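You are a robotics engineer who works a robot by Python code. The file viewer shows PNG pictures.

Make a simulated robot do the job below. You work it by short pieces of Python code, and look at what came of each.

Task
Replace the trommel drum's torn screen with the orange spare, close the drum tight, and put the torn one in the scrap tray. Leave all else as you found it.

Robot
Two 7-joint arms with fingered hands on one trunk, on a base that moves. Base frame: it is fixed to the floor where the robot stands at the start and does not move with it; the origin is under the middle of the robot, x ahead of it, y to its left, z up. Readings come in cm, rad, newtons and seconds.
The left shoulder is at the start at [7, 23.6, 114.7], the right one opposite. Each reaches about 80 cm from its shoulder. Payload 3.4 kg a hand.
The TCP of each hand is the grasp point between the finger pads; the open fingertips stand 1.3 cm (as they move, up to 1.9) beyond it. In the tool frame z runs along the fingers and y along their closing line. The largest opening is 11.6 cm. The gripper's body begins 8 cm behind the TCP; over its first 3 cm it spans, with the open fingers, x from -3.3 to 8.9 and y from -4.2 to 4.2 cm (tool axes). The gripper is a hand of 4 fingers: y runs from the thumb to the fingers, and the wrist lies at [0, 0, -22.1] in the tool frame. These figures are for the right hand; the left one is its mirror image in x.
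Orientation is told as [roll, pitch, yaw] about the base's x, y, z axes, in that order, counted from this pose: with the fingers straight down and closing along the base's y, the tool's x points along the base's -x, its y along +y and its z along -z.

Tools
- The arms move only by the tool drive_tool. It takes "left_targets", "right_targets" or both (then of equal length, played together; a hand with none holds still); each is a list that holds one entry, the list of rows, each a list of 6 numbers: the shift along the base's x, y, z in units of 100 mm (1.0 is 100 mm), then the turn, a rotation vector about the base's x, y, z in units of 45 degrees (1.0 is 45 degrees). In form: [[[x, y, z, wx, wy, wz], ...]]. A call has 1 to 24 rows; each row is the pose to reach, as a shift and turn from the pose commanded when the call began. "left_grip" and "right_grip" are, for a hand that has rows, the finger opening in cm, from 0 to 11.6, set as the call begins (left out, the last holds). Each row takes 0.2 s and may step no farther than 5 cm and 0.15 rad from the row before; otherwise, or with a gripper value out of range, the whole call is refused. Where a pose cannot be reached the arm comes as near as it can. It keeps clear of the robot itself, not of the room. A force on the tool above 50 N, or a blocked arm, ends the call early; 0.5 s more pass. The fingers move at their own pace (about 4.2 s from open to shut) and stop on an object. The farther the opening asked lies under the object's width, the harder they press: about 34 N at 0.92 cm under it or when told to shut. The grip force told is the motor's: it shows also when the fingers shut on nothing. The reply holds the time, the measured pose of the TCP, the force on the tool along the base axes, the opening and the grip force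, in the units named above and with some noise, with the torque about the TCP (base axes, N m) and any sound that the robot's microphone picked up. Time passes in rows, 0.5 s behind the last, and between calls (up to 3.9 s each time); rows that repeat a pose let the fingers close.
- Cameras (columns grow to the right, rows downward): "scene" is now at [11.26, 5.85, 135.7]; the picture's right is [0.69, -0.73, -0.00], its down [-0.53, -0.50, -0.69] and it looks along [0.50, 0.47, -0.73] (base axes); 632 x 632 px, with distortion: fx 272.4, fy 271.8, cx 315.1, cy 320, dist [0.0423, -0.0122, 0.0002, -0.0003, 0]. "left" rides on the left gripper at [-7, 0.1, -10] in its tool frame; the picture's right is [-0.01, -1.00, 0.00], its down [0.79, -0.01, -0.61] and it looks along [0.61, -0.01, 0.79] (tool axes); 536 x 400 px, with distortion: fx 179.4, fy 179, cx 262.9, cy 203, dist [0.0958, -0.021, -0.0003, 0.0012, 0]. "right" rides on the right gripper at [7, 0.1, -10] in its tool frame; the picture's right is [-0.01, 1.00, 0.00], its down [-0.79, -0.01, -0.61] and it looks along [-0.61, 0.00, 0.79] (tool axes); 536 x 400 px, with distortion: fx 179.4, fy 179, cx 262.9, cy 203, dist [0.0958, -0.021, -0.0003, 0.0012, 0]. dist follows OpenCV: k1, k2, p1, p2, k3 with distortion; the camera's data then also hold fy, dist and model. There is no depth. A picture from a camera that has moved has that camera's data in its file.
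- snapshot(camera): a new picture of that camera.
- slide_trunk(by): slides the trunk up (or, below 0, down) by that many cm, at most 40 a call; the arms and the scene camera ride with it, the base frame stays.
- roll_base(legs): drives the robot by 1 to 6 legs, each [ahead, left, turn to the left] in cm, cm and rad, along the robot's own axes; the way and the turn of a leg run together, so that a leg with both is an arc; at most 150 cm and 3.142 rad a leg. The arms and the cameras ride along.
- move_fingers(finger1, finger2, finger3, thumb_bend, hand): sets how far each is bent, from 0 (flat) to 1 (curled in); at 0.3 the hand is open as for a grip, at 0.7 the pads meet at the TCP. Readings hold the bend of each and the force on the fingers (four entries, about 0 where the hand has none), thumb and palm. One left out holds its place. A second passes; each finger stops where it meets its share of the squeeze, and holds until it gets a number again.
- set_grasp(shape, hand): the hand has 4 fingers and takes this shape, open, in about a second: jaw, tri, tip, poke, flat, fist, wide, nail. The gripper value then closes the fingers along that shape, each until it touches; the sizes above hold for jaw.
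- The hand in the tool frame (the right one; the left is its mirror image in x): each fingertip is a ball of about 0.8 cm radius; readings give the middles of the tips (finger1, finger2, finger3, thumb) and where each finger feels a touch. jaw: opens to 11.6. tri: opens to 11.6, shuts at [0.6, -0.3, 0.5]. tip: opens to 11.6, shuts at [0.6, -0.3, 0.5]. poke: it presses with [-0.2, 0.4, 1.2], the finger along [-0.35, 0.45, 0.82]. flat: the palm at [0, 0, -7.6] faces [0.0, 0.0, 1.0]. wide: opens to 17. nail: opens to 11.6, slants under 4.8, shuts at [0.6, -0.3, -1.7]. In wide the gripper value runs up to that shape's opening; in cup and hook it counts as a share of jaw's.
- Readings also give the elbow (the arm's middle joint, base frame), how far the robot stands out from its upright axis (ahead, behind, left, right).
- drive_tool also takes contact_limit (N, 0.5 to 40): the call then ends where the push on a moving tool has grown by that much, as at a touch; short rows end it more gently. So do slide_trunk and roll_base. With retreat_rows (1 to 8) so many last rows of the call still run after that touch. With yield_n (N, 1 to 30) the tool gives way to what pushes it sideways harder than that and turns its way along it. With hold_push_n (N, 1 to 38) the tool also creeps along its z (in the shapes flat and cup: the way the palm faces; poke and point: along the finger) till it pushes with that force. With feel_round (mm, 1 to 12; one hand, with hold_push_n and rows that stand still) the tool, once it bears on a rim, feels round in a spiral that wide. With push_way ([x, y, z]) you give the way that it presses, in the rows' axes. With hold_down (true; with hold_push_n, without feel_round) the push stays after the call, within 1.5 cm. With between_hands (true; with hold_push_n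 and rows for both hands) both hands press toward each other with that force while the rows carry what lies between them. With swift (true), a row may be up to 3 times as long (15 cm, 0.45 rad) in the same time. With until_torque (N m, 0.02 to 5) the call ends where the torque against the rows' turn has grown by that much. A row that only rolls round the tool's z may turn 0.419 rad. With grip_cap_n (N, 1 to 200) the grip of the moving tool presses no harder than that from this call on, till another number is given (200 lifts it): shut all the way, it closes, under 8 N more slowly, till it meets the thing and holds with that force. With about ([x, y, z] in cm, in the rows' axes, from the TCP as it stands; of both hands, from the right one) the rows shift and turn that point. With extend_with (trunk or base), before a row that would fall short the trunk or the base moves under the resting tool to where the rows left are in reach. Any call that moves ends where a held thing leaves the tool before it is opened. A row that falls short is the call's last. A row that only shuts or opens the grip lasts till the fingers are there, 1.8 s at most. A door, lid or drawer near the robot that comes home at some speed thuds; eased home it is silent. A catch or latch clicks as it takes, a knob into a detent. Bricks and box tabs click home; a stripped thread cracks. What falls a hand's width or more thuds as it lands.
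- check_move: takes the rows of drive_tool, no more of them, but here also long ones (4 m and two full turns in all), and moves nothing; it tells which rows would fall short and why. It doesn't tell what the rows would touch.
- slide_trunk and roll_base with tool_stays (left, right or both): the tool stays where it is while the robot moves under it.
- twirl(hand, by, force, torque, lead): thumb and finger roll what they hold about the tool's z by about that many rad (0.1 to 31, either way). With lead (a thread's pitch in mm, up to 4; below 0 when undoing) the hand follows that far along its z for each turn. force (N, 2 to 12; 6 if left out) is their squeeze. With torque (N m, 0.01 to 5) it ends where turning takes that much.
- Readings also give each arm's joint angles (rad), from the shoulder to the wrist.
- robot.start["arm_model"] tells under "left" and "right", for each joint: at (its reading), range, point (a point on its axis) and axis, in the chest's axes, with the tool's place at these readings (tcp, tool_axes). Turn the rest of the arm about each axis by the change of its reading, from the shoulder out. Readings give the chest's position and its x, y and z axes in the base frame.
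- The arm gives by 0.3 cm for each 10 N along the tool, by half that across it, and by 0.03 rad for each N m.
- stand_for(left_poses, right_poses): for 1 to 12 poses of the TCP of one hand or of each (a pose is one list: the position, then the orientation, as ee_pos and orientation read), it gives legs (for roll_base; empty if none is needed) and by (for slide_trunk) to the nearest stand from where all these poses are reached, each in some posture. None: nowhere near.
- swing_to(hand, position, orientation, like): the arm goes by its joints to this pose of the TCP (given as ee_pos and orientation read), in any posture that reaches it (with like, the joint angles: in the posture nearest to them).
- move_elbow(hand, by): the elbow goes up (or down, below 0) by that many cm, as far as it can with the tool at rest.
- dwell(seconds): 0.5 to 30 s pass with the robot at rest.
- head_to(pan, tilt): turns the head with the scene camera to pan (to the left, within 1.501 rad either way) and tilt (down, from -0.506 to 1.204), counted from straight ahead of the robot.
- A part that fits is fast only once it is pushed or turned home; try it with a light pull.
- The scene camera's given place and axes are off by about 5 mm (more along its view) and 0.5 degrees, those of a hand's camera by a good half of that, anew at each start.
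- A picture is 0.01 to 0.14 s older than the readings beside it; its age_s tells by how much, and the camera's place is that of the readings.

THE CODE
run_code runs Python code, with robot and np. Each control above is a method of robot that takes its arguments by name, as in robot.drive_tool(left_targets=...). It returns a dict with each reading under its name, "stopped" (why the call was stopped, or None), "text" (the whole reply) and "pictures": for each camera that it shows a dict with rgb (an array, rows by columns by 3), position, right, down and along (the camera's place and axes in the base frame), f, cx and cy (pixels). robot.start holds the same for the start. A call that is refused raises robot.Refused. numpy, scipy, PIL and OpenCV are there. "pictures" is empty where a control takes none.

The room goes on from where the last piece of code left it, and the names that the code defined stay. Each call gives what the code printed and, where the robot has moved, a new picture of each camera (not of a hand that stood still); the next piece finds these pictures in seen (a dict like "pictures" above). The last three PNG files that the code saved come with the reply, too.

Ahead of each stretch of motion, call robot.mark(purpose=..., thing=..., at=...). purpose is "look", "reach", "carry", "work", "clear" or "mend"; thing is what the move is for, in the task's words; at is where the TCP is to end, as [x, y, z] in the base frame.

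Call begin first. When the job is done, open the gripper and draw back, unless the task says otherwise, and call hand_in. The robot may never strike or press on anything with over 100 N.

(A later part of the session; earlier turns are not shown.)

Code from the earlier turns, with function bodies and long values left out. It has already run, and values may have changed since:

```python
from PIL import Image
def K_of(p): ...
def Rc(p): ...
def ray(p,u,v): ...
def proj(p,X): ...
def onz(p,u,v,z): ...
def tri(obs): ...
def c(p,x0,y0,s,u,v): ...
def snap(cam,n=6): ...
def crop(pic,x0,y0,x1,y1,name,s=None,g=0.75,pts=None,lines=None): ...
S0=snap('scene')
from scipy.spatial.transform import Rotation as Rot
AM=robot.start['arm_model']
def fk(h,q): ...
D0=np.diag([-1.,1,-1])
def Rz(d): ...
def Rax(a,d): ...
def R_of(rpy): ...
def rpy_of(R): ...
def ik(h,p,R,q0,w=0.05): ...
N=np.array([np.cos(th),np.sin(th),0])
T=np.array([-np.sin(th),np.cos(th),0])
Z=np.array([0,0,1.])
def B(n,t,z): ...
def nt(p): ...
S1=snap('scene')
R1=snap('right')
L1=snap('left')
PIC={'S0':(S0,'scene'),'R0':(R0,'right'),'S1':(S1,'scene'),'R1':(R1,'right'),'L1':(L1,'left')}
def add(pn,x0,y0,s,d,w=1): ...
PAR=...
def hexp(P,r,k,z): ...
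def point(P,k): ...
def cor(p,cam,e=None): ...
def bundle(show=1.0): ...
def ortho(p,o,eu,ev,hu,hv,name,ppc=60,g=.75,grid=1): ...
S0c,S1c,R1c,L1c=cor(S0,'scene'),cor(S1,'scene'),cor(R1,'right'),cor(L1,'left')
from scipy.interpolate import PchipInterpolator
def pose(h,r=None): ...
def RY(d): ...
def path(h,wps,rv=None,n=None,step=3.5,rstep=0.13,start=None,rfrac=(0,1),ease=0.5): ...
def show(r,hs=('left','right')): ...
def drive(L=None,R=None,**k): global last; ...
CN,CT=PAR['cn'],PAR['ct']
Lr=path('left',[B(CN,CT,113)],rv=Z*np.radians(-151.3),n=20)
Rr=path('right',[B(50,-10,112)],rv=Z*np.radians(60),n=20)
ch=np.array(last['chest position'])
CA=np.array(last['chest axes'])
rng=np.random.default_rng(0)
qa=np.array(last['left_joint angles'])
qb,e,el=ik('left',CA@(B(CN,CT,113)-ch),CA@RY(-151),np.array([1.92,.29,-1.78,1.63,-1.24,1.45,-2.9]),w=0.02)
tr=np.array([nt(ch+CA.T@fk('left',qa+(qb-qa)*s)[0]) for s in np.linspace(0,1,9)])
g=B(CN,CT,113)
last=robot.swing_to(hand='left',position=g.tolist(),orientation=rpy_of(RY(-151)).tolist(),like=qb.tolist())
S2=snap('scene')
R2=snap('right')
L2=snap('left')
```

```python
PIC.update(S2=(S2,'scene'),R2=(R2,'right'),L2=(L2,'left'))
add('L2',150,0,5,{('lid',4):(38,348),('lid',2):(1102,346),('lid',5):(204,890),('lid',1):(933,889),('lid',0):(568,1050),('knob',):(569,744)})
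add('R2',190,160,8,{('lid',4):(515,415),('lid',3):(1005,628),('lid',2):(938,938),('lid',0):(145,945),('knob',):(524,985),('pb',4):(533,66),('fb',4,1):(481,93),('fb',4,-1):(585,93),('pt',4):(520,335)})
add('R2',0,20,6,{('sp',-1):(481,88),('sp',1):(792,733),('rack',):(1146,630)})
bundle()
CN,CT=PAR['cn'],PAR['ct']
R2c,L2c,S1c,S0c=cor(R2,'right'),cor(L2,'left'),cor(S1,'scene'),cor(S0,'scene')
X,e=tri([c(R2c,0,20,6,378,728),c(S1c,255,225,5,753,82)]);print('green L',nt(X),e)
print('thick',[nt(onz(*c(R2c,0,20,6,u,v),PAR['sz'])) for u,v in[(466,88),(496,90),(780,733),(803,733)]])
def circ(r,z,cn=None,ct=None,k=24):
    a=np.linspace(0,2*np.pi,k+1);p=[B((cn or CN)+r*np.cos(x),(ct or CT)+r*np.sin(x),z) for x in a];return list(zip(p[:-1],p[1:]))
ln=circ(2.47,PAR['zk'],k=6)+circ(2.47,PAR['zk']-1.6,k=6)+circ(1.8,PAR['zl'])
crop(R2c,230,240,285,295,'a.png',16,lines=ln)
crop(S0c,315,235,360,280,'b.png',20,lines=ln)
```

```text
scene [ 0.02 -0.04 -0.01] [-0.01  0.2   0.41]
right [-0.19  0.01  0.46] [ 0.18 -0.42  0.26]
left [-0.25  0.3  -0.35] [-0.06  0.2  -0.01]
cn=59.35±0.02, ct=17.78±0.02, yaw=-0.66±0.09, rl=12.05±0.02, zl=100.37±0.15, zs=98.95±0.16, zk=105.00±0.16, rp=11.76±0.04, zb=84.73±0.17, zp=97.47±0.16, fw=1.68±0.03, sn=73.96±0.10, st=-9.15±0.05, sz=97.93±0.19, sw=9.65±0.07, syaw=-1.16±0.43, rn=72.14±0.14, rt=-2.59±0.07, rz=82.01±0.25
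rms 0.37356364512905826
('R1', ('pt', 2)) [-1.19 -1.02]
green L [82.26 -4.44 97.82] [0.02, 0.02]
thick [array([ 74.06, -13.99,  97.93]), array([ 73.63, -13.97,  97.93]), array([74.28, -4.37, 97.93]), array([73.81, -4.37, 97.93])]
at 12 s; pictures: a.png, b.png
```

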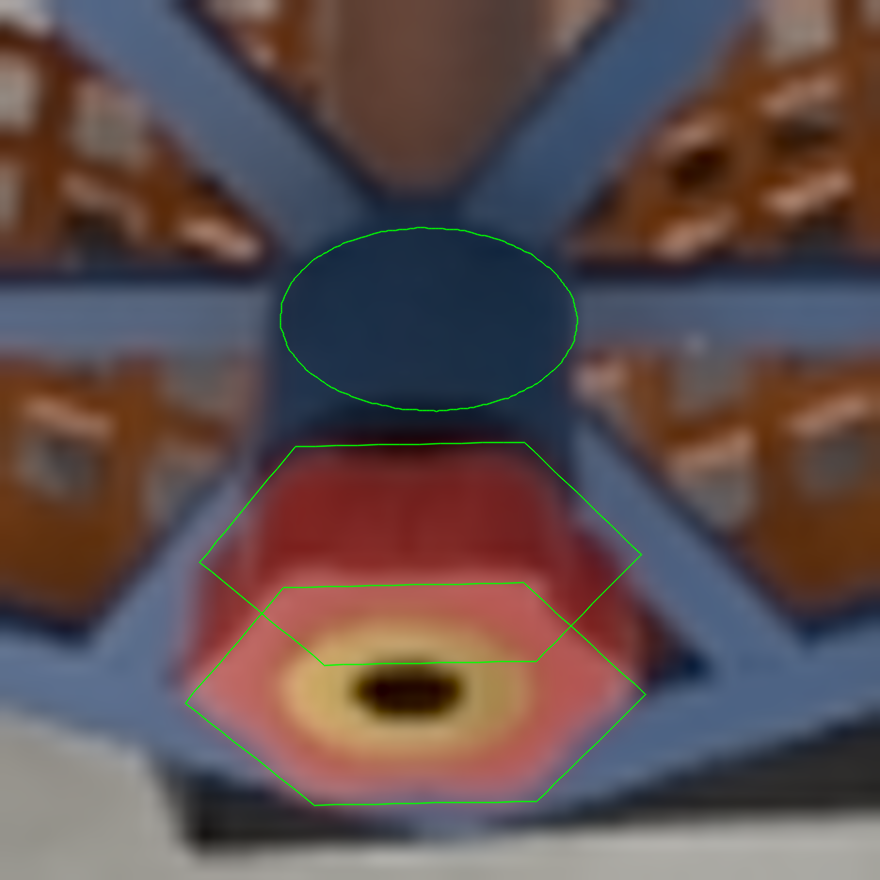

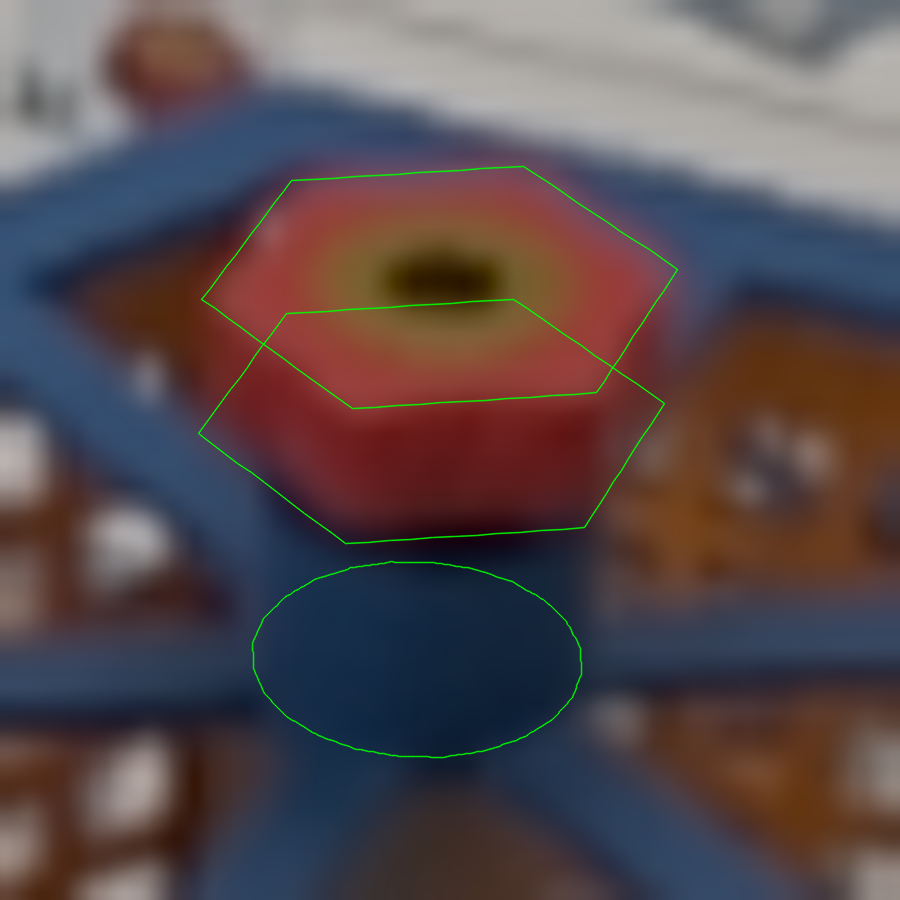

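```python
print(last['right_fingertips'])
g=B(CN,CT,104.9)
robot.mark(purpose='reach',thing='drum knob',at=g.tolist())
drive(L=path('left',[g],rv=RY(-151.3),n=7),left_grip=5.5)
print(last['left_fingertips'])
HOLD=lambda k:[[0.]*6]*k
if np.linalg.norm(pose('left')[0]-g)<0.3:
    drive(L=HOLD(3),left_grip=0.0,grip_cap_n=25);print(last['text'])
```

```text
[[1.91, 4.36, 0.55], [-1.97, 4.26, 0.58], [-1.87, -4.29, 0.55], [1.85, -4.36, 0.51]]
t 14.0 stopped: None ["left joints allow a turn about the tool's z of: [0.0, -6.283]"]
left p [ 59.29  17.86 104.99] yaw -151.2 zax [0.001, -0.0, -1.0] F [-0.92 -0.21 -0.1 ] Tq [-0.02  0.02  0.  ] gap 5.43 grip 0.0 ff [0.0, 0.0, 0.1, 0.1, 0.0, 0.0] q [1.82, 0.298, -1.651, 1.637, -1.337, 1.548, -2.869] el [ 49.31  46.94 127.07]
[[-1.94, 3.48, 0.51], [1.92, 3.51, 0.39], [1.86, -3.48, 0.39], [-1.96, -3.54, 0.51]]
t 16.6 stopped: None ["left joints allow a turn about the tool's z of: [0.0, -6.283]"]
left p [ 59.29  17.85 104.95] yaw -151.2 zax [0.001, -0.0, -1.0] F [ 0.    0.32 -0.5 ] Tq [-0.01  0.01 -0.01] gap 2.47 grip 22.2 ff [19.7, 18.0, 19.0, 0.0, 18.2, 0.1] q [1.82, 0.3, -1.651, 1.639, -1.339, 1.546, -2.869] el [ 49.23  46.87 127.08]
t: 16.6
left_ee_pos: [50.25, 36.18, 104.95]
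left_orientation: [0.001, 0.001, -2.308]
left_force: [-0.1, 0.3, -0.5]
left_mean force: [-0.1, 0.12, 0.16]
left_torque: [-0.01, 0.01, -0.01]
left_finger_gap: 2.47
left_grasp_force: 22.2
left_shape: jaw
left_bend: [0.63, 0.65, 0.63, 0.6]
left_finger forces: [19.7, 18.0, 19.0, 0.0, 18.2, 0.1]
left_fingertips: [[-1.87, 1.83, 0.45], [1.9, 1.61, 0.38], [1.98, -1.76, 0.41], [-1.93, -1.99, 0.45]]
left_touch: [[-1.58, 1.35, 0.44], [1.58, 1.23, 0.42], [1.62, -1.43, 0.33], [-1.54, -1.6, 0.46]]
left_joint angles: [1.82, 0.3, -1.651, 1.639, -1.339, 1.546, -2.869]
left_elbow: [31.29, 60.34, 127.08]
right_ee_pos: [55.57, 13.36, 112.05]
right_orientation: [0.002, -0.001, 1.888]
right_force: [0.0, 0.0, 0.4]
right_mean force: [0.21, 0.01, 0.0]
right_torque: [0.03, -0.02, 0.03]
right_finger_gap: 7.04
right_grasp_force: 0.0
right_shape: jaw
right_bend: [0.46, 0.46, 0.46, 0.46]
right_finger forces: [0.1, 0.0, 0.0, 0.1, 0.1, 0.0]
right_fingertips: [[1.91, 4.36, 0.55], [-1.97, 4.26, 0.58], [-1.87, -4.29, 0.55], [1.85, -4.36, 0.51]]
right_joint angles: [1.744, 1.028, -1.333, 1.974, 1.812, -1.883, -2.147]
right_elbow: [45.16, -13.72, 123.98]
left joints allow a turn about the tool's z of: [0.0, -6.283]
trunk travel left (down, up): [-71.4, 22.6]
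robot x, y, heading: [9.08, 22.27, 0.32]
stands out: [48.9, 26.3, 34.7, 52.6]
chest position: [9.32, 22.61, 120.59]
chest axes: [[0.9495, 0.3138, -0.003], [-0.3138, 0.9495, 0.0009], [0.0031, 0.0001, 1.0]]
head pan, tilt: [0.002, 0.948]
at 17 s; pictures: scene, left
```

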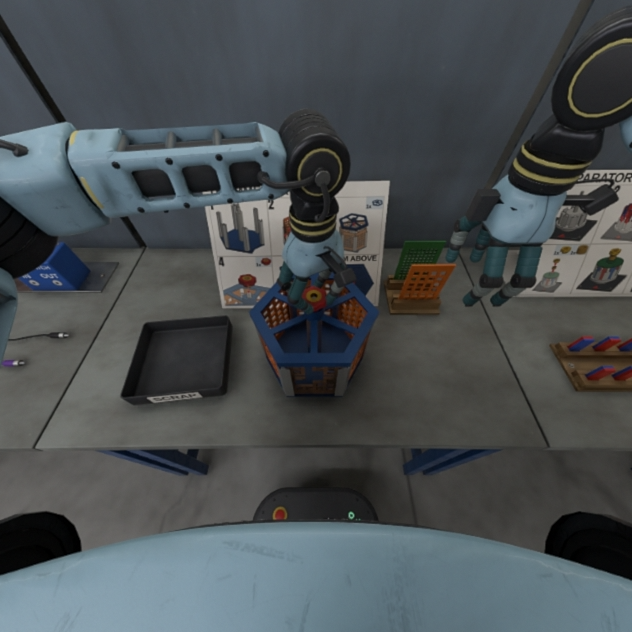

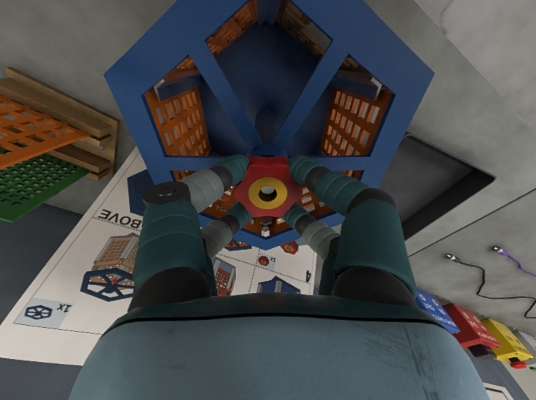

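```python
L3=snap('left',4)
KP=pose('left')[0];print(nt(KP))
def turnrows(deg,dz,n,sh=np.zeros(3)):
    u=np.arange(1,n+1)/n
    return [[*(s*(sh+Z*dz)/10),0,0,s*deg/45] for s in u]
robot.mark(purpose='work',thing='drum knob',at=KP.tolist())
drive(L=turnrows(20,0.01,4),until_torque=1.5);print(last['left_fingertips'],last['left_touch'])
L4=snap('left',4)
a=ortho(cor(L3,'left'),B(CN,CT,105),-T,-N,4,4,None,65);b=ortho(cor(L4,'left'),B(CN,CT,105),-T,-N,4,4,None,65)
Image.fromarray(np.hstack([a,b])).save('a.png')
def hexl(r,z): return [(hexp(PAR,r,k,z),hexp(PAR,r,k+1,z)) for k in range(6)]
crop(cor(L4,'left'),90,0,450,260,'b.png',3,lines=hexl(PAR['rl'],PAR['zl']))
```

```text
[ 59.29  17.85 104.95]
t 18.1 stopped: None ["left joints allow a turn about the tool's z of: [0.349, -6.109]"]
left p [ 59.27  17.92 104.95] yaw -131.1 zax [-0.002, 0.003, -1.0] F [1.92 2.51 0.  ] Tq [-0.02 -0.15 -0.08] gap 2.48 grip 25.0 ff [24.3, 23.7, 24.1, 0.1, 22.7, 0.0] q [1.85, 0.293, -1.684, 1.637, -1.307, 1.527, -2.525] el [ 49.34  46.65 127.68]
[[-1.87, 1.83, 0.45], [1.9, 1.61, 0.38], [1.98, -1.76, 0.41], [-1.82, -1.98, 0.29]] [[-1.6, 1.49, 0.41], [1.59, 1.21, 0.38], [1.61, -1.43, 0.3], [-1.62, -1.56, 0.25]]
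at 18 s; pictures: scene, left, a.png, b.png
```

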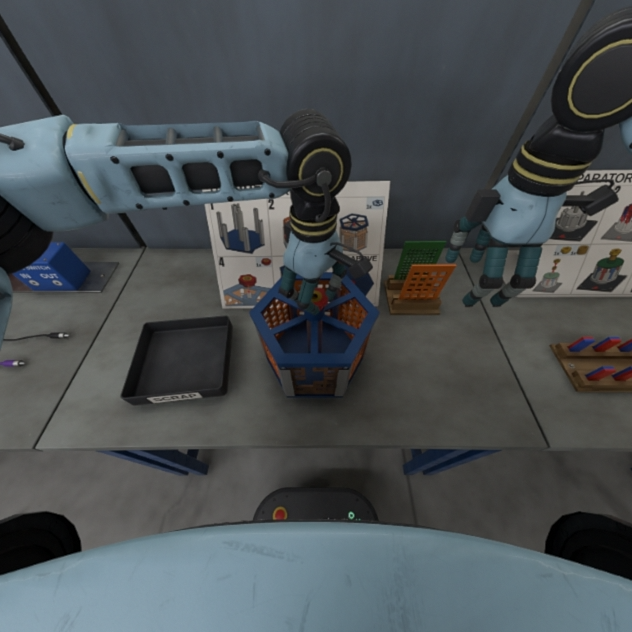

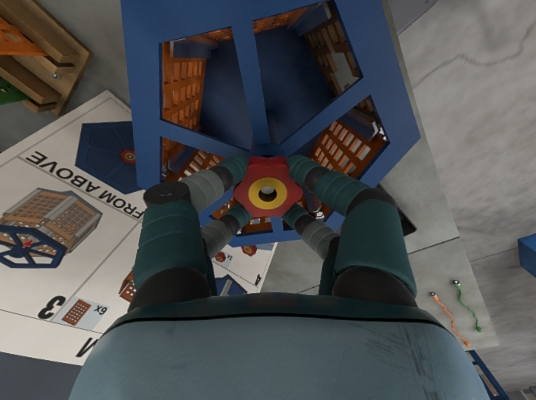

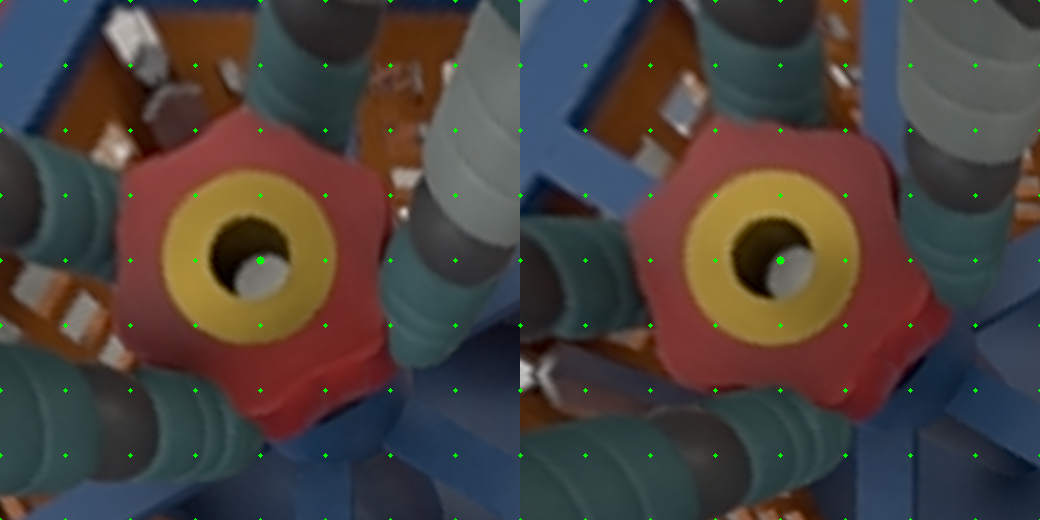

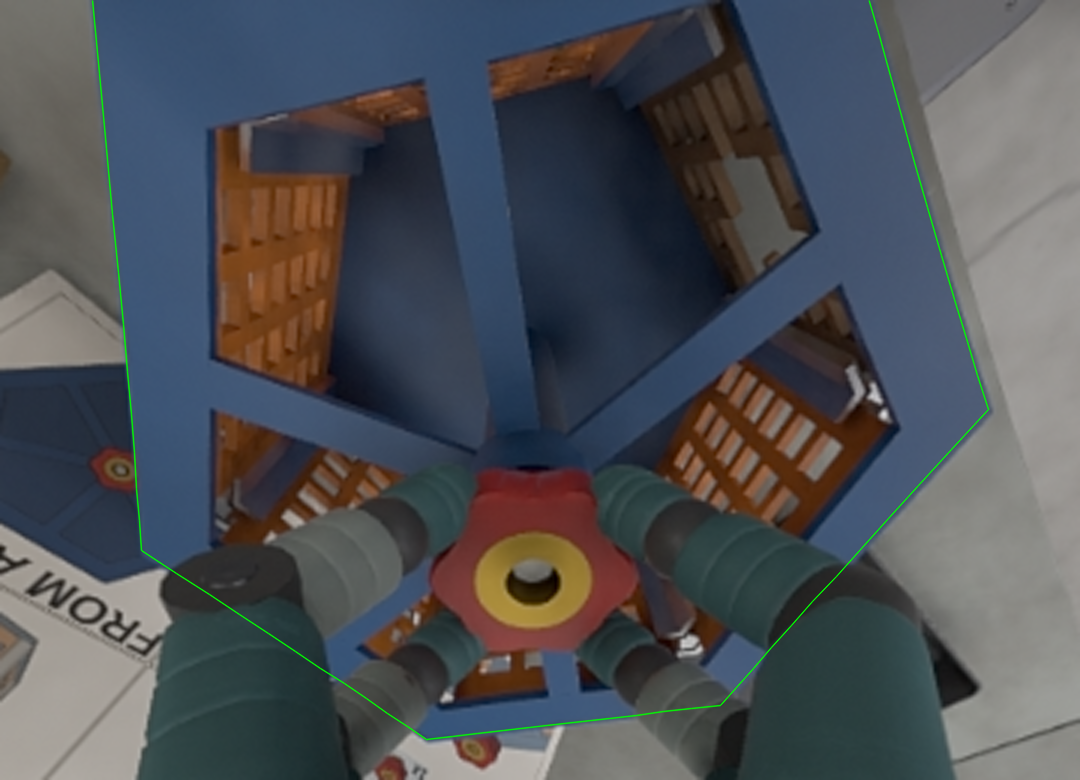

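```python
def mf(h): return nt(np.array(last.get(h+'_mean force',last[h+'_force'])))
def knob_about(): return (pose('left')[1]@np.array([0,-0.07,0])).tolist()
rows=turnrows(280,0.2,13);rows+=[rows[-1]]
drive(L=rows,until_torque=1.0,about=knob_about());print(mf('left'),last['left_fingertips'],last['left_touch'])
L5=snap('left',4);R5=snap('right',4)
def side(ps,box,s,name):
    ims=[]
    for p in ps:
        crop(p,*box,'tmp.jpg',s);ims.append(np.array(Image.open('tmp.jpg')))
    Image.fromarray(np.hstack(ims)).save(name)
side([L3,L5],(227,145,307,225),7,'a.png');side([R2,R5],(225,240,290,305),8,'b.png')
```

```text
t 21.2 stopped: None ["left joints allow a turn about the tool's z of: [5.236, -1.222]"]
left p [ 59.35  17.6  104.95] yaw 149.2 zax [-0.002, -0.005, -1.0] F [-0.68 -5.05 -3.  ] Tq [-0.06  0.   -0.02] gap 2.45 grip 24.7 ff [25.4, 24.2, 24.8, 0.1, 21.3, 0.0] q [2.313, 0.122, -2.197, 1.641, -0.785, 1.141, 2.14] el [ 44.54  42.83 137.91]
[-0.68 -5.05 -3.  ] [[-1.87, 1.83, 0.45], [1.9, 1.61, 0.38], [1.98, -1.76, 0.41], [-1.92, -1.95, 0.39]] [[-1.65, 1.4, 0.43], [1.6, 1.17, 0.36], [1.59, -1.38, 0.43], [-1.61, -1.63, 0.43]]
at 21 s; pictures: scene, left, a.png, b.png
```

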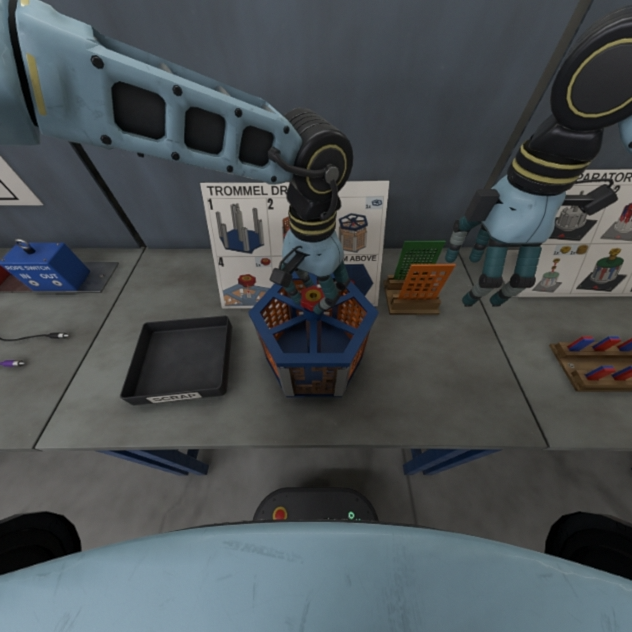

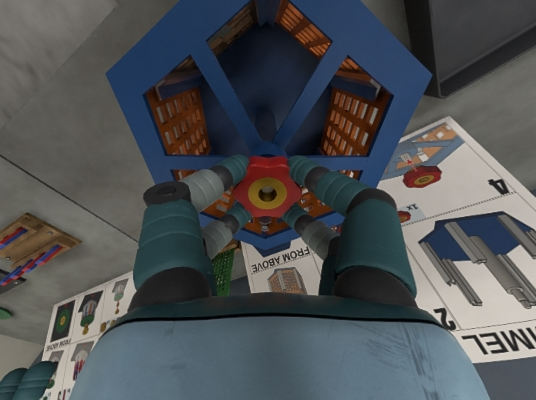

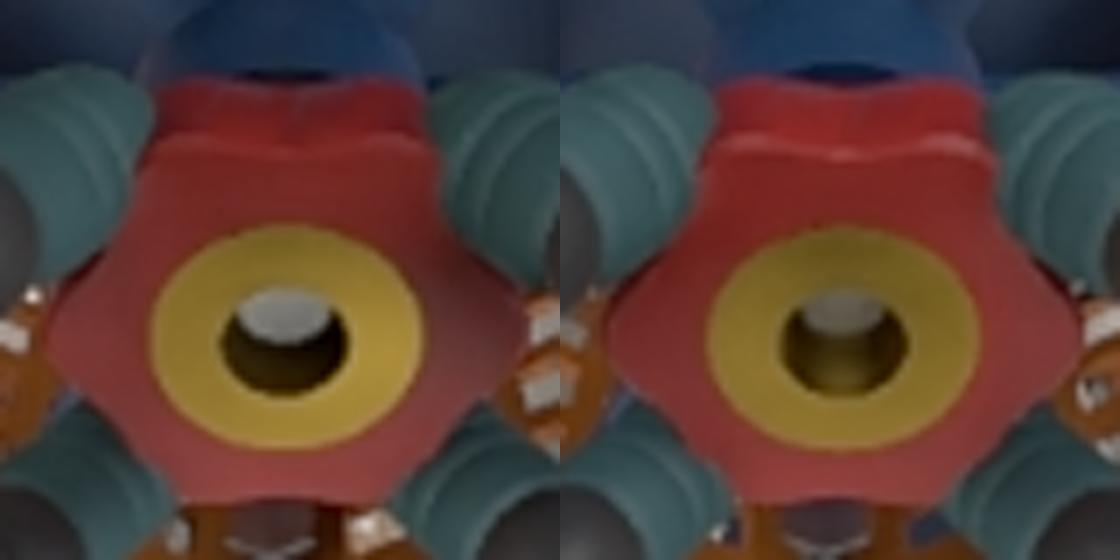

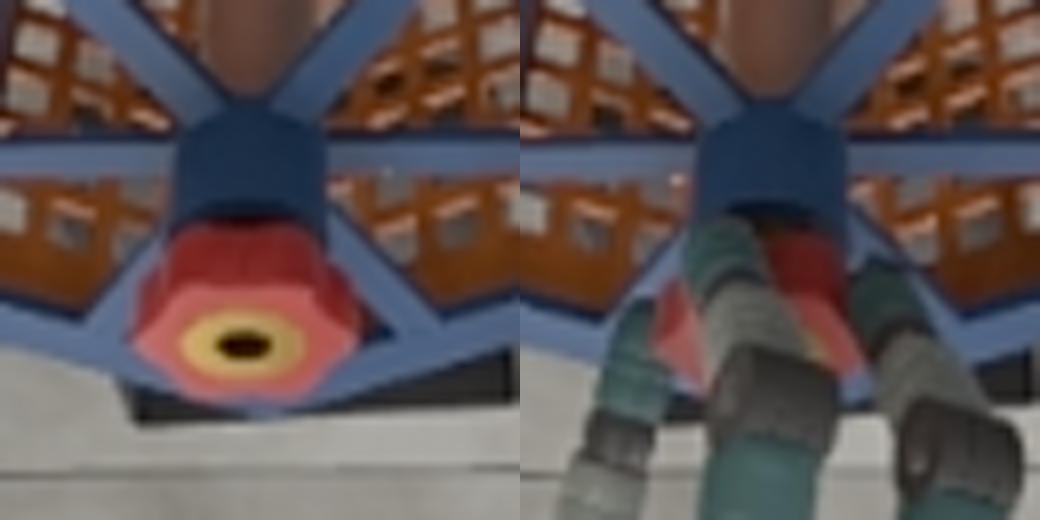

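```python
strokes=1
def rewind(deg,dz,sh=np.zeros(3)):
    return drive(L=HOLD(1)+turnrows(deg,dz,13,sh),left_grip=5.0)
def unscrew(dz=0.27):
    rows=turnrows(300,dz,13)
    drive(L=HOLD(1)+rows+[rows[-1]],left_grip=0.0,until_torque=1.0,about=knob_about());print('meanF',mf('left'),last['left_fingertips'])
rewind(-300,-0.3)
if last['stopped'] is None:
    L6=snap('left',3)
    unscrew();strokes+=1
    L7=snap('left',4);R7=snap('right',4)
    side([L6,L7],(227,145,307,225),7,'a.png');side([R5,R7],(225,240,290,305),8,'b.png')
```

```text
t 26.7 stopped: None ["left joints allow a turn about the tool's z of: [0.0, -6.283]"]
left p [ 59.23  17.82 104.64] yaw -151.0 zax [-0.004, 0.003, -1.0] F [ 0.   0.  -0.5] Tq [0.   0.   0.01] gap 4.99 grip 0.0 ff [0.1, 0.0, 0.0, 0.1, 0.1, 0.0] q [1.812, 0.298, -1.642, 1.641, -1.34, 1.557, -2.864] el [ 49.27  46.81 126.92]
t 31.5 stopped: None ["left joints allow a turn about the tool's z of: [5.236, -1.222]"]
left p [ 59.3   17.99 104.93] yaw 148.8 zax [-0.001, -0.001, -1.0] F [ 0.64  0.31 -1.8 ] Tq [-0.02 -0.03 -0.05] gap 2.03 grip 24.6 ff [24.1, 24.0, 22.6, 0.0, 25.2, 0.0] q [2.302, 0.133, -2.183, 1.649, -0.812, 1.15, 2.154] el [ 44.61  43.1  137.45]
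meanF [ 0.64  0.31 -1.8 ] [[-1.86, 1.9, 0.39], [1.89, 1.87, 0.35], [1.93, -1.66, 0.41], [-2.06, -1.6, 0.35]]
at 32 s; pictures: scene, left, a.png, b.png
```

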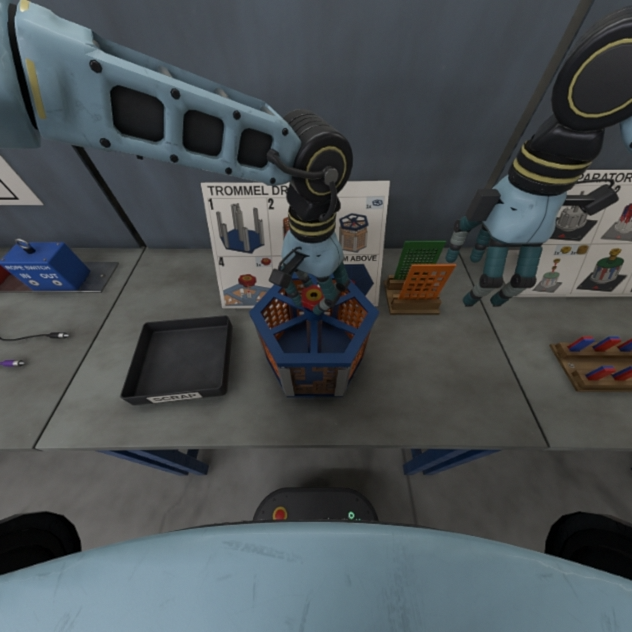

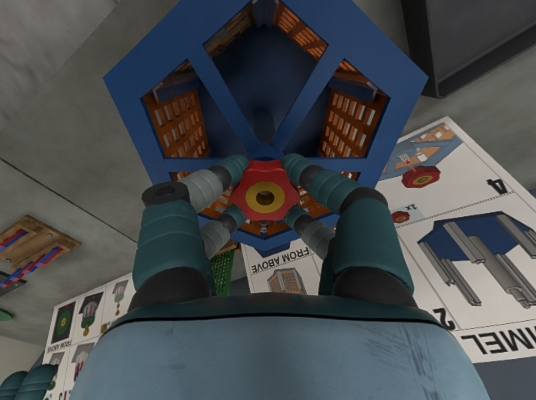

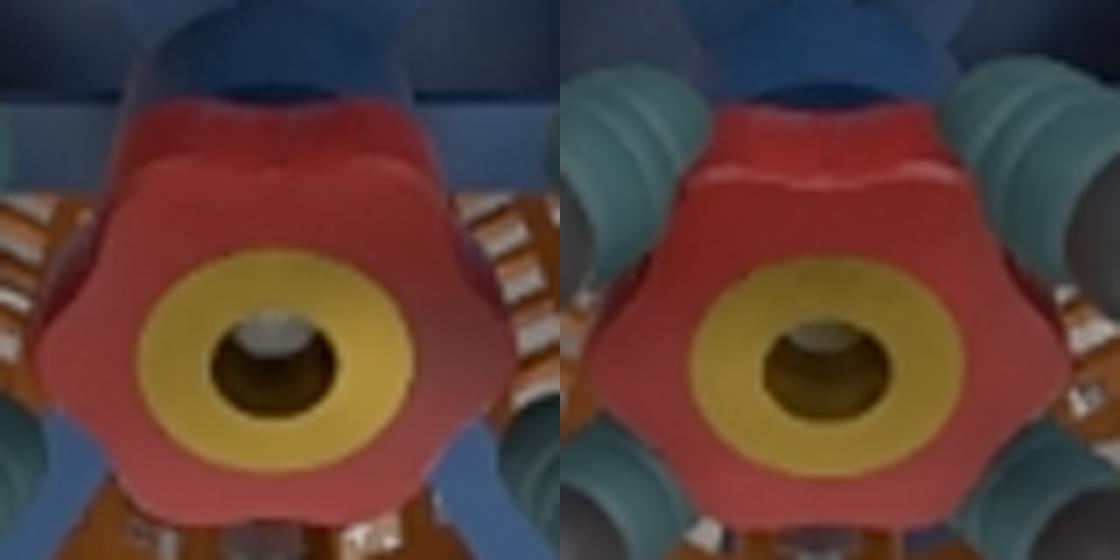

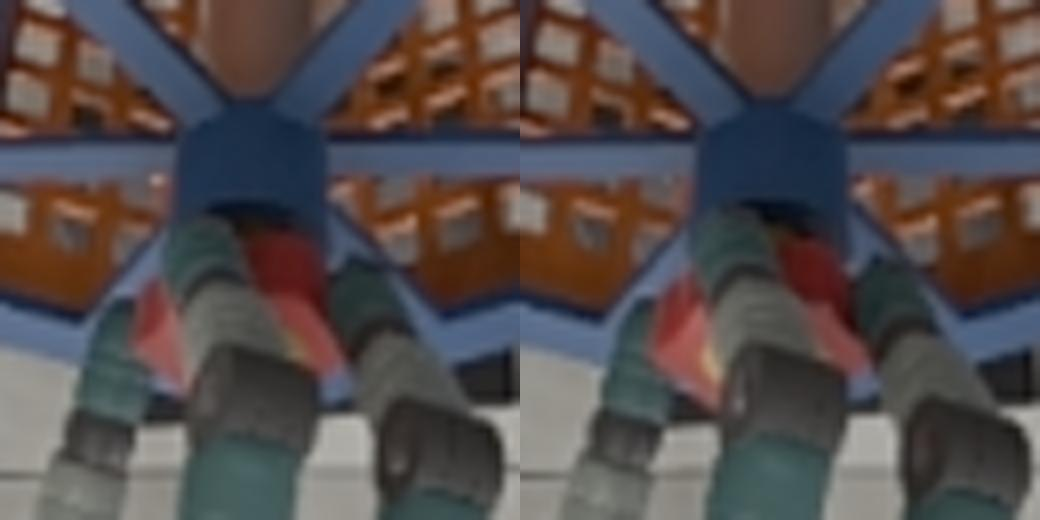

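```python
def knob_about(): return [0,0,0]
for i in range(2):
    rewind(-300,-0.15 if strokes==2 else -0.19)
    if last['stopped']:break
    unscrew(0.32);strokes+=1
    if last['stopped'] or mf('left')[2]>-0.9:break
print(strokes)
L8=snap('left',4);R8=snap('right',4)
side([L7,L8],(227,145,307,225),7,'a.png');side([R7,R8],(225,240,290,305),8,'b.png')
```

```text
t 35.8 stopped: None ["left joints allow a turn about the tool's z of: [0.0, -6.283]"]
left p [ 59.13  17.88 104.93] yaw -151.2 zax [-0.001, 0.004, -1.0] F [0.48 0.79 0.5 ] Tq [-0.02 -0.    0.01] gap 5.05 grip 0.1 ff [0.1, 0.0, 0.1, 0.0, 0.1, 0.0] q [1.808, 0.302, -1.635, 1.646, -1.347, 1.562, -2.861] el [ 49.27  46.81 126.68]
t 40.4 stopped: None ["left joints allow a turn about the tool's z of: [5.236, -1.222]"]
left p [ 59.12  17.91 105.04] yaw 149.0 zax [0.0, 0.0, -1.0] F [-2.63  2.49 -3.1 ] Tq [-0.05 -0.05 -0.04] gap 2.28 grip 25.2 ff [22.6, 24.1, 23.8, 0.0, 25.7, 0.1] q [2.295, 0.138, -2.173, 1.646, -0.819, 1.159, 2.161] el [ 44.53  43.11 137.55]
meanF [-2.63  2.49 -3.1 ] [[-1.85, 1.8, 0.38], [1.93, 1.93, 0.4], [1.88, -1.87, 0.37], [-1.9, -1.62, 0.34]]
t 45.0 stopped: None ["left joints allow a turn about the tool's z of: [0.0, -6.283]"]
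left p [ 59.14  17.86 105.07] yaw -151.4 zax [0.0, 0.001, -1.0] F [-0.66 -0.09  0.4 ] Tq [-0.01  0.01 -0.01] gap 5.07 grip 0.1 ff [0.1, 0.0, 0.0, 0.0, 0.0, 0.0] q [1.805, 0.304, -1.625, 1.646, -1.351, 1.569, -2.864] el [ 49.62  46.98 126.71]
t 49.9 stopped: None ["left joints allow a turn about the tool's z of: [5.236, -1.222]"]
left p [ 59.22  17.79 105.07] yaw 149.2 zax [-0.005, -0.001, -1.0] F [ 2.15  0.42 -4.  ] Tq [-0.   -0.03 -0.02] gap 2.43 grip 25.0 ff [24.2, 22.5, 24.0, 0.0, 21.7, 0.1] q [2.293, 0.14, -2.164, 1.642, -0.82, 1.169, 2.166] el [ 44.77  43.05 137.64]
meanF [ 2.15  0.42 -4.  ] [[-1.91, 1.75, 0.35], [1.93, 1.8, 0.35], [1.84, -1.78, 0.4], [-1.94, -1.66, 0.24]]
4
at 50 s; pictures: scene, left, a.png, b.png
```

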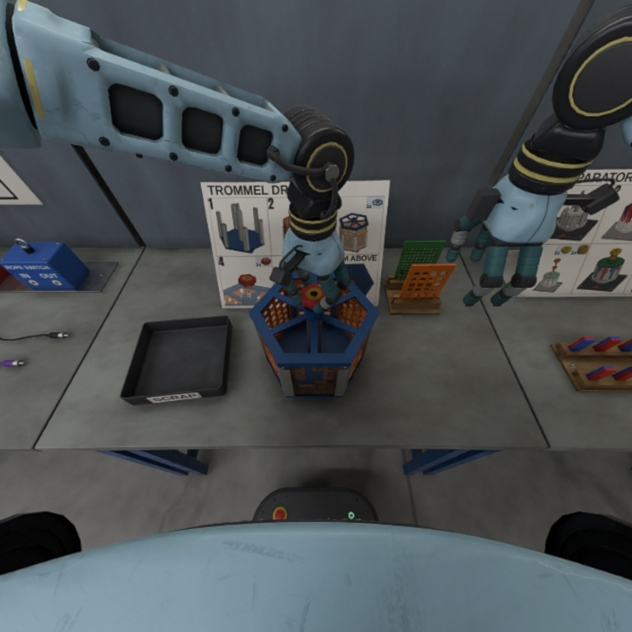

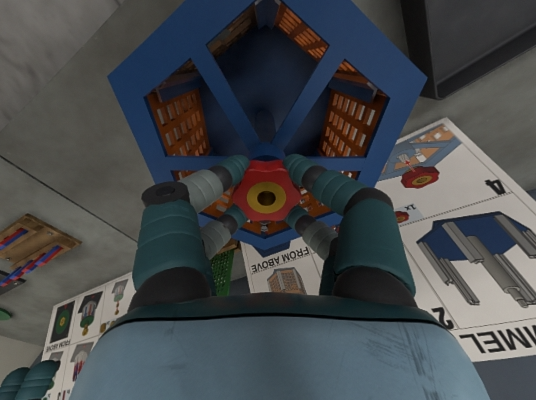

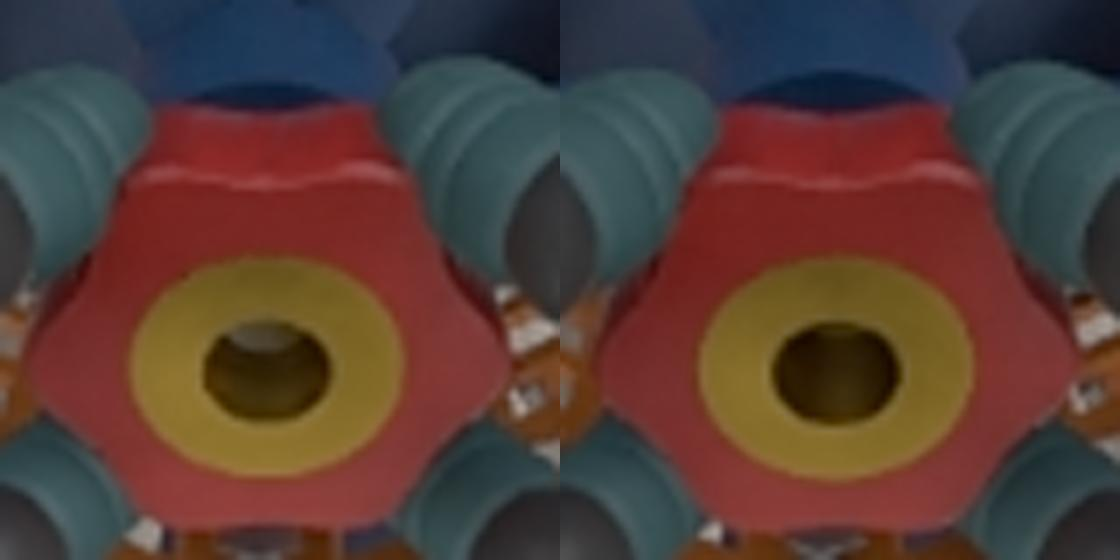

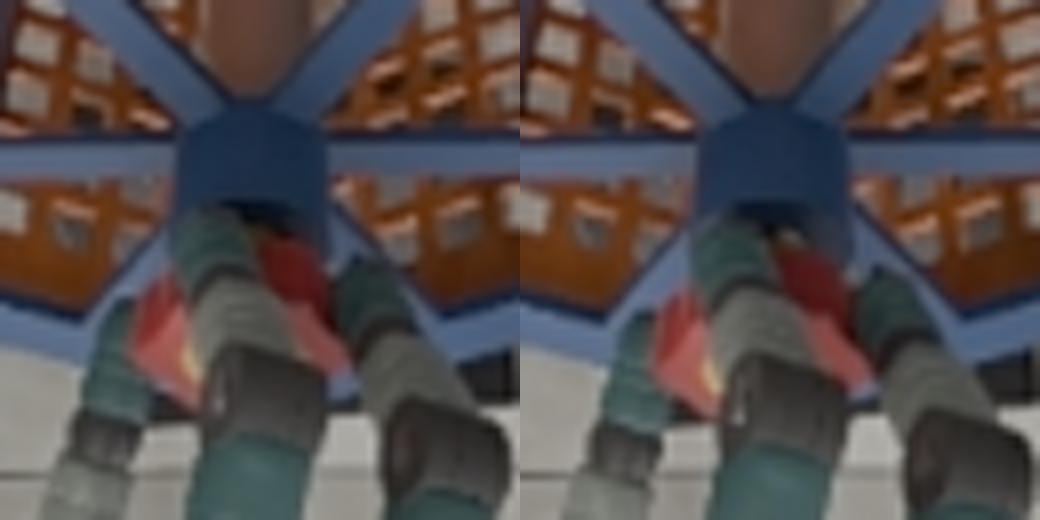

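```python
for i in range(3):
    rewind(-300,-0.2,sh=N*0.08 if i==0 else np.zeros(3))
    if last['stopped']:break
    unscrew(0.32);strokes+=1
    if last['stopped'] or mf('left')[2]>-1.3:break
print(strokes)
L9=snap('left',4);R9=snap('right',4)
side([L8,L9],(227,145,307,225),7,'a.png');side([R8,R9],(225,240,290,305),8,'b.png')
```

```text
t 55.0 stopped: None ["left joints allow a turn about the tool's z of: [0.0, -6.283]"]
left p [ 59.25  17.8  105.1 ] yaw -151.4 zax [-0.001, -0.0, -1.0] F [-0.06  0.44 -0.5 ] Tq [ 0.02 -0.03  0.02] gap 4.99 grip 0.1 ff [0.0, 0.0, 0.0, 0.1, 0.0, 0.0] q [1.803, 0.3, -1.618, 1.639, -1.351, 1.576, -2.868] el [ 49.44  46.91 126.67]
t 60.0 stopped: None ["left joints allow a turn about the tool's z of: [5.236, -1.222]"]
left p [ 59.18  17.81 105.59] yaw 149.0 zax [-0.003, 0.002, -1.0] F [-0.86 -0.34 -0.8 ] Tq [-0.01  0.03  0.01] gap 2.53 grip 17.5 ff [18.8, 18.2, 18.6, 0.0, 18.4, 0.0] q [2.279, 0.143, -2.149, 1.63, -0.834, 1.19, 2.166] el [ 44.79  43.23 137.71]
meanF [-0.86 -0.34 -0.8 ] [[-1.84, 1.83, 0.39], [1.91, 1.83, 0.44], [1.88, -1.75, 0.44], [-1.86, -1.82, 0.32]]
5
at 60 s; pictures: scene, left, a.png, b.png
```

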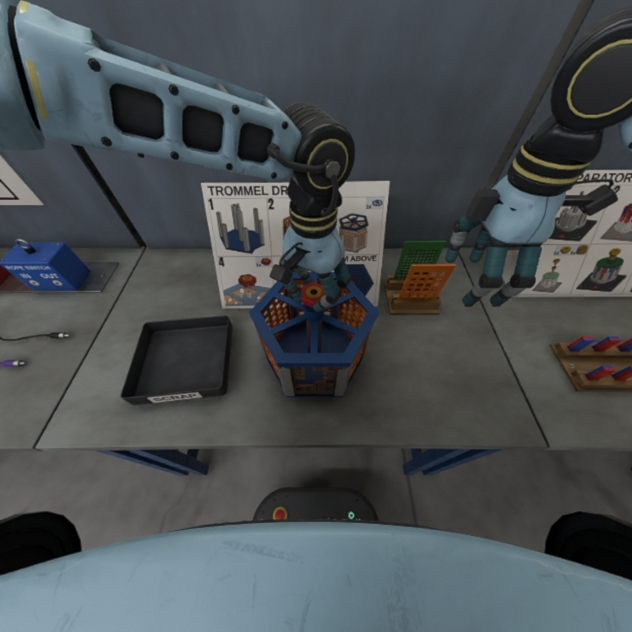

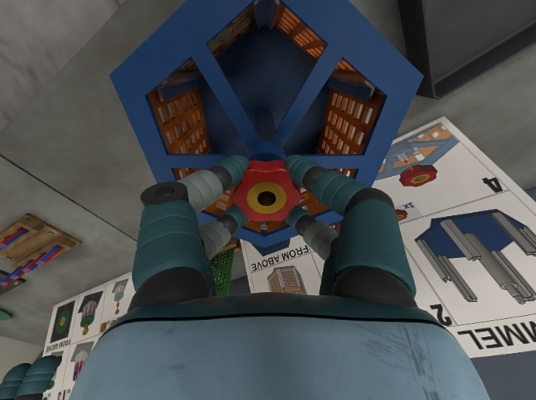

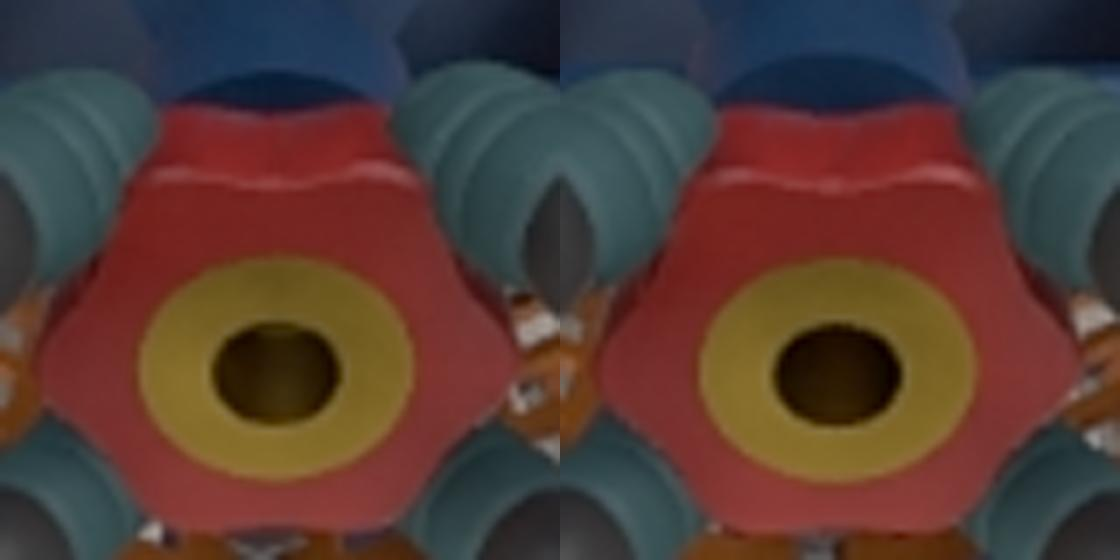

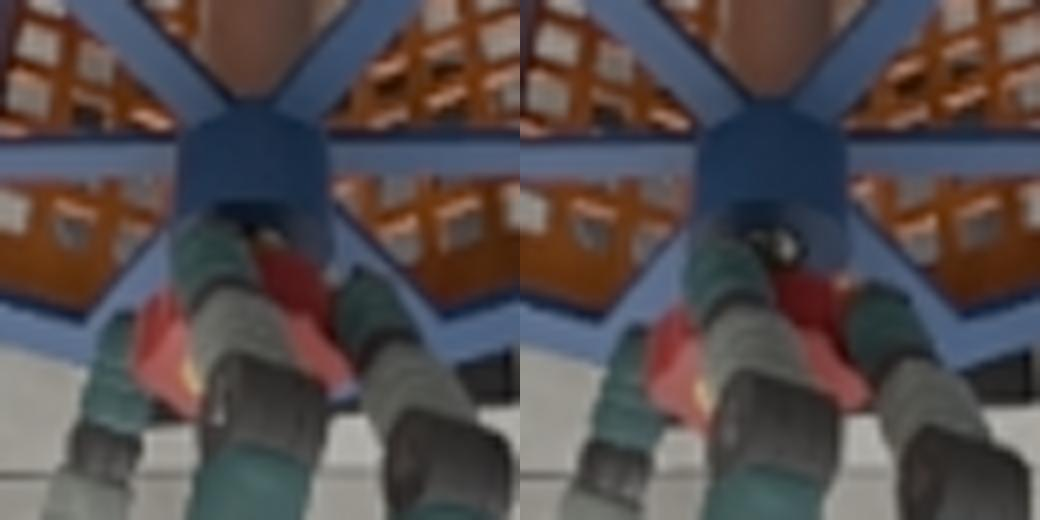

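```python
KOFF=pose('left');KOFFq=last['left_joint angles']
g=B(52,62,113)
robot.mark(purpose='carry',thing='drum knob',at=g.tolist())
drive(L=turnrows(0,2.5,4),contact_limit=6)
L10=snap('left',4);R10=snap('right',4);KUP=pose('left')
side([R9,R10],(225,240,290,305),8,'a.png')
if last['stopped'] is None and last['left_finger_gap']>1.5:
    p=nt(pose('left')[0])
    Lr=path('left',[B(59,26,112),g],rv=RY(149),n=16)
    Rr=path('right',[B(CN,CT,110)],rv=RY(89.3),n=12)
    Rr=HOLD(4)+Rr
    ck=robot.check_move(left_targets=[Lr],right_targets=[Rr])['text'];print(ck)
    if 'every row' in ck: drive(L=Lr,R=Rr,right_grip=5.0)
```

```text
t 61.5 stopped: None ["left joints allow a turn about the tool's z of: [5.236, -1.222]"]
left p [ 59.35  17.93 107.96] yaw 148.9 zax [-0.003, 0.002, -1.0] F [ 0.05 -1.08 -0.8 ] Tq [ 0.01 -0.    0.  ] gap 2.51 grip 25.0 ff [22.7, 23.0, 23.1, 0.0, 23.5, 0.0] q [2.311, 0.157, -2.119, 1.607, -0.808, 1.248, 2.149] el [ 44.29  43.31 138.09]
every row is in reach
left fingertips at the last pose, as now bent (base frame): [[26.7, 74.1, 112.7], [30.5, 73.4, 112.7], [31.2, 76.8, 112.7], [27.5, 77.6, 112.8]]
right fingertips at the last pose, as now bent (base frame): [[46.8, 33.2, 109.5], [45.6, 36.8, 109.5], [53.7, 39.5, 109.5], [54.9, 35.9, 109.5]]
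t 66.8 stopped: None ["left joints allow a turn about the tool's z of: [4.363, -1.571]", "right joints allow a turn about the tool's z of: [5.236, -1.047]"]
left p [ 51.94  62.02 113.12] yaw 149.0 zax [-0.002, 0.001, -1.0] F [ 0.16  0.16 -0.6 ] Tq [ 0.02 -0.01  0.03] gap 2.51 grip 24.2 ff [22.8, 23.1, 23.0, 0.1, 23.4, 0.0] q [2.159, 1.592, -1.679, 1.918, -1.408, 2.025, 1.407] el [ 25.71  69.25 121.8 ]
right p [ 59.35  17.85 109.9 ] yaw 89.2 zax [-0.002, -0.001, -1.0] F [ 0.35 -0.22 -0.8 ] Tq [0.03 0.01 0.03] gap 5.05 grip 0.1 ff [0.0, 0.1, 0.1, 0.0, 0.0, 0.0] q [1.752, 0.272, -1.422, 1.58, 1.749, -1.761, -1.803] el [ 48.95 -10.01 125.92]
at 67 s; pictures: scene, right, left, a.png
```

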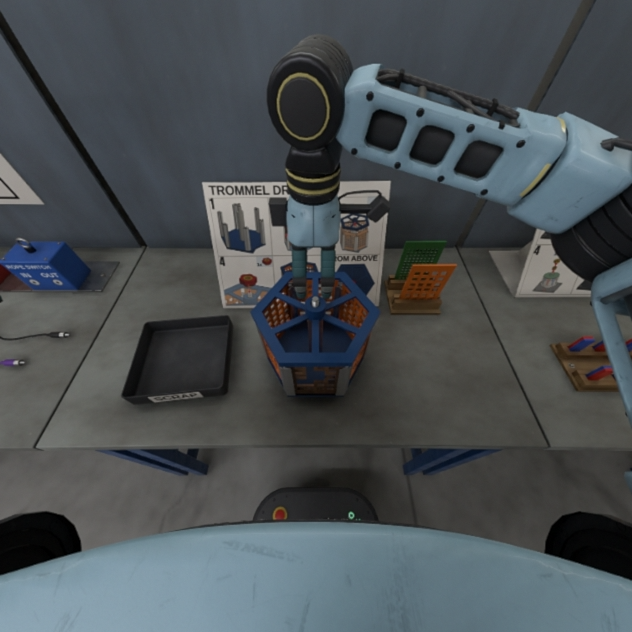

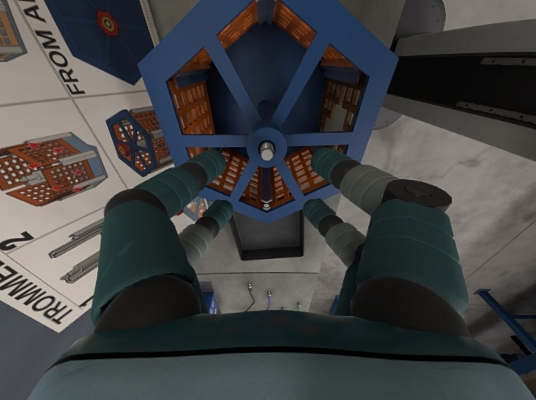

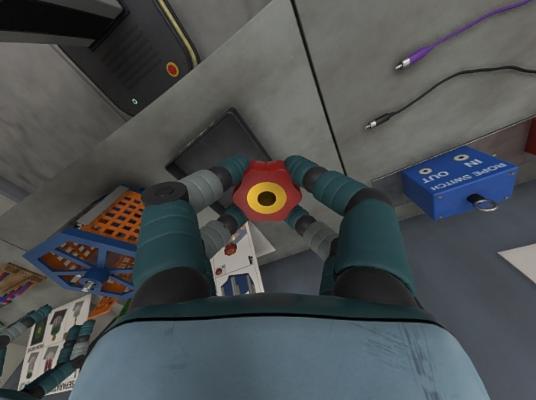

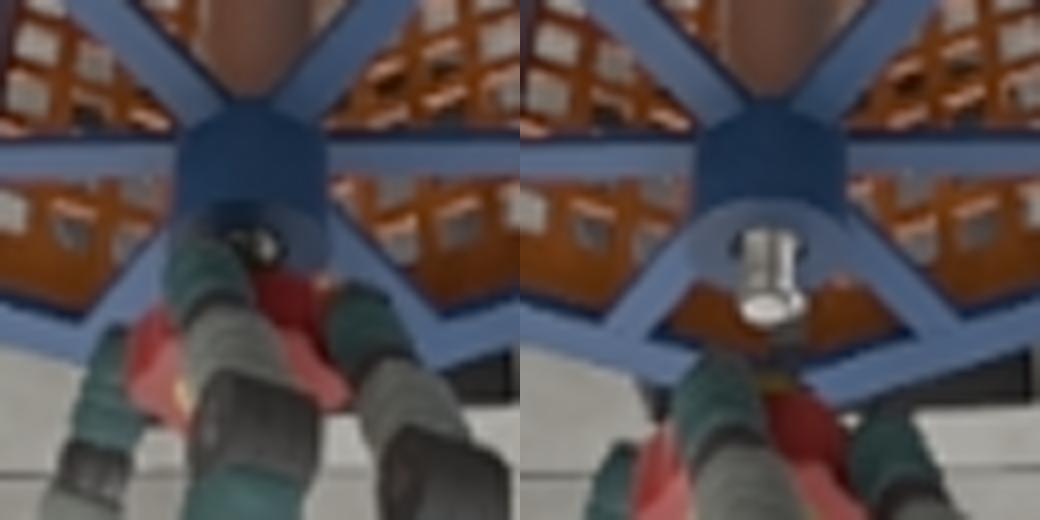

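```python
R11=snap('right');R11c=cor(R11,'right');R10c=cor(R10,'right')
def zaxis(p,u,v,n0=None,t0=None):
    o,d=ray(p,u,v);a=B(n0 or CN,t0 or CT,0);s=((a-o)[:2]@d[:2])/(d[:2]@d[:2]);return nt(o+s*d)
print('hub top',zaxis(*c(R10c,225,240,8,768-520,247)),'stud top',zaxis(*c(R10c,225,240,8,764-520,310)))
crop(R11c,130,0,410,230,'a.png',4,lines=hexl(PAR['rl'],PAR['zl'])+circ(1.8,102.6)+circ(.45,104.2))
```

```text
hub top [ 59.4   17.78 102.6 ] stud top [ 59.43  17.77 104.1 ]
at 67 s; pictures: a.png
```

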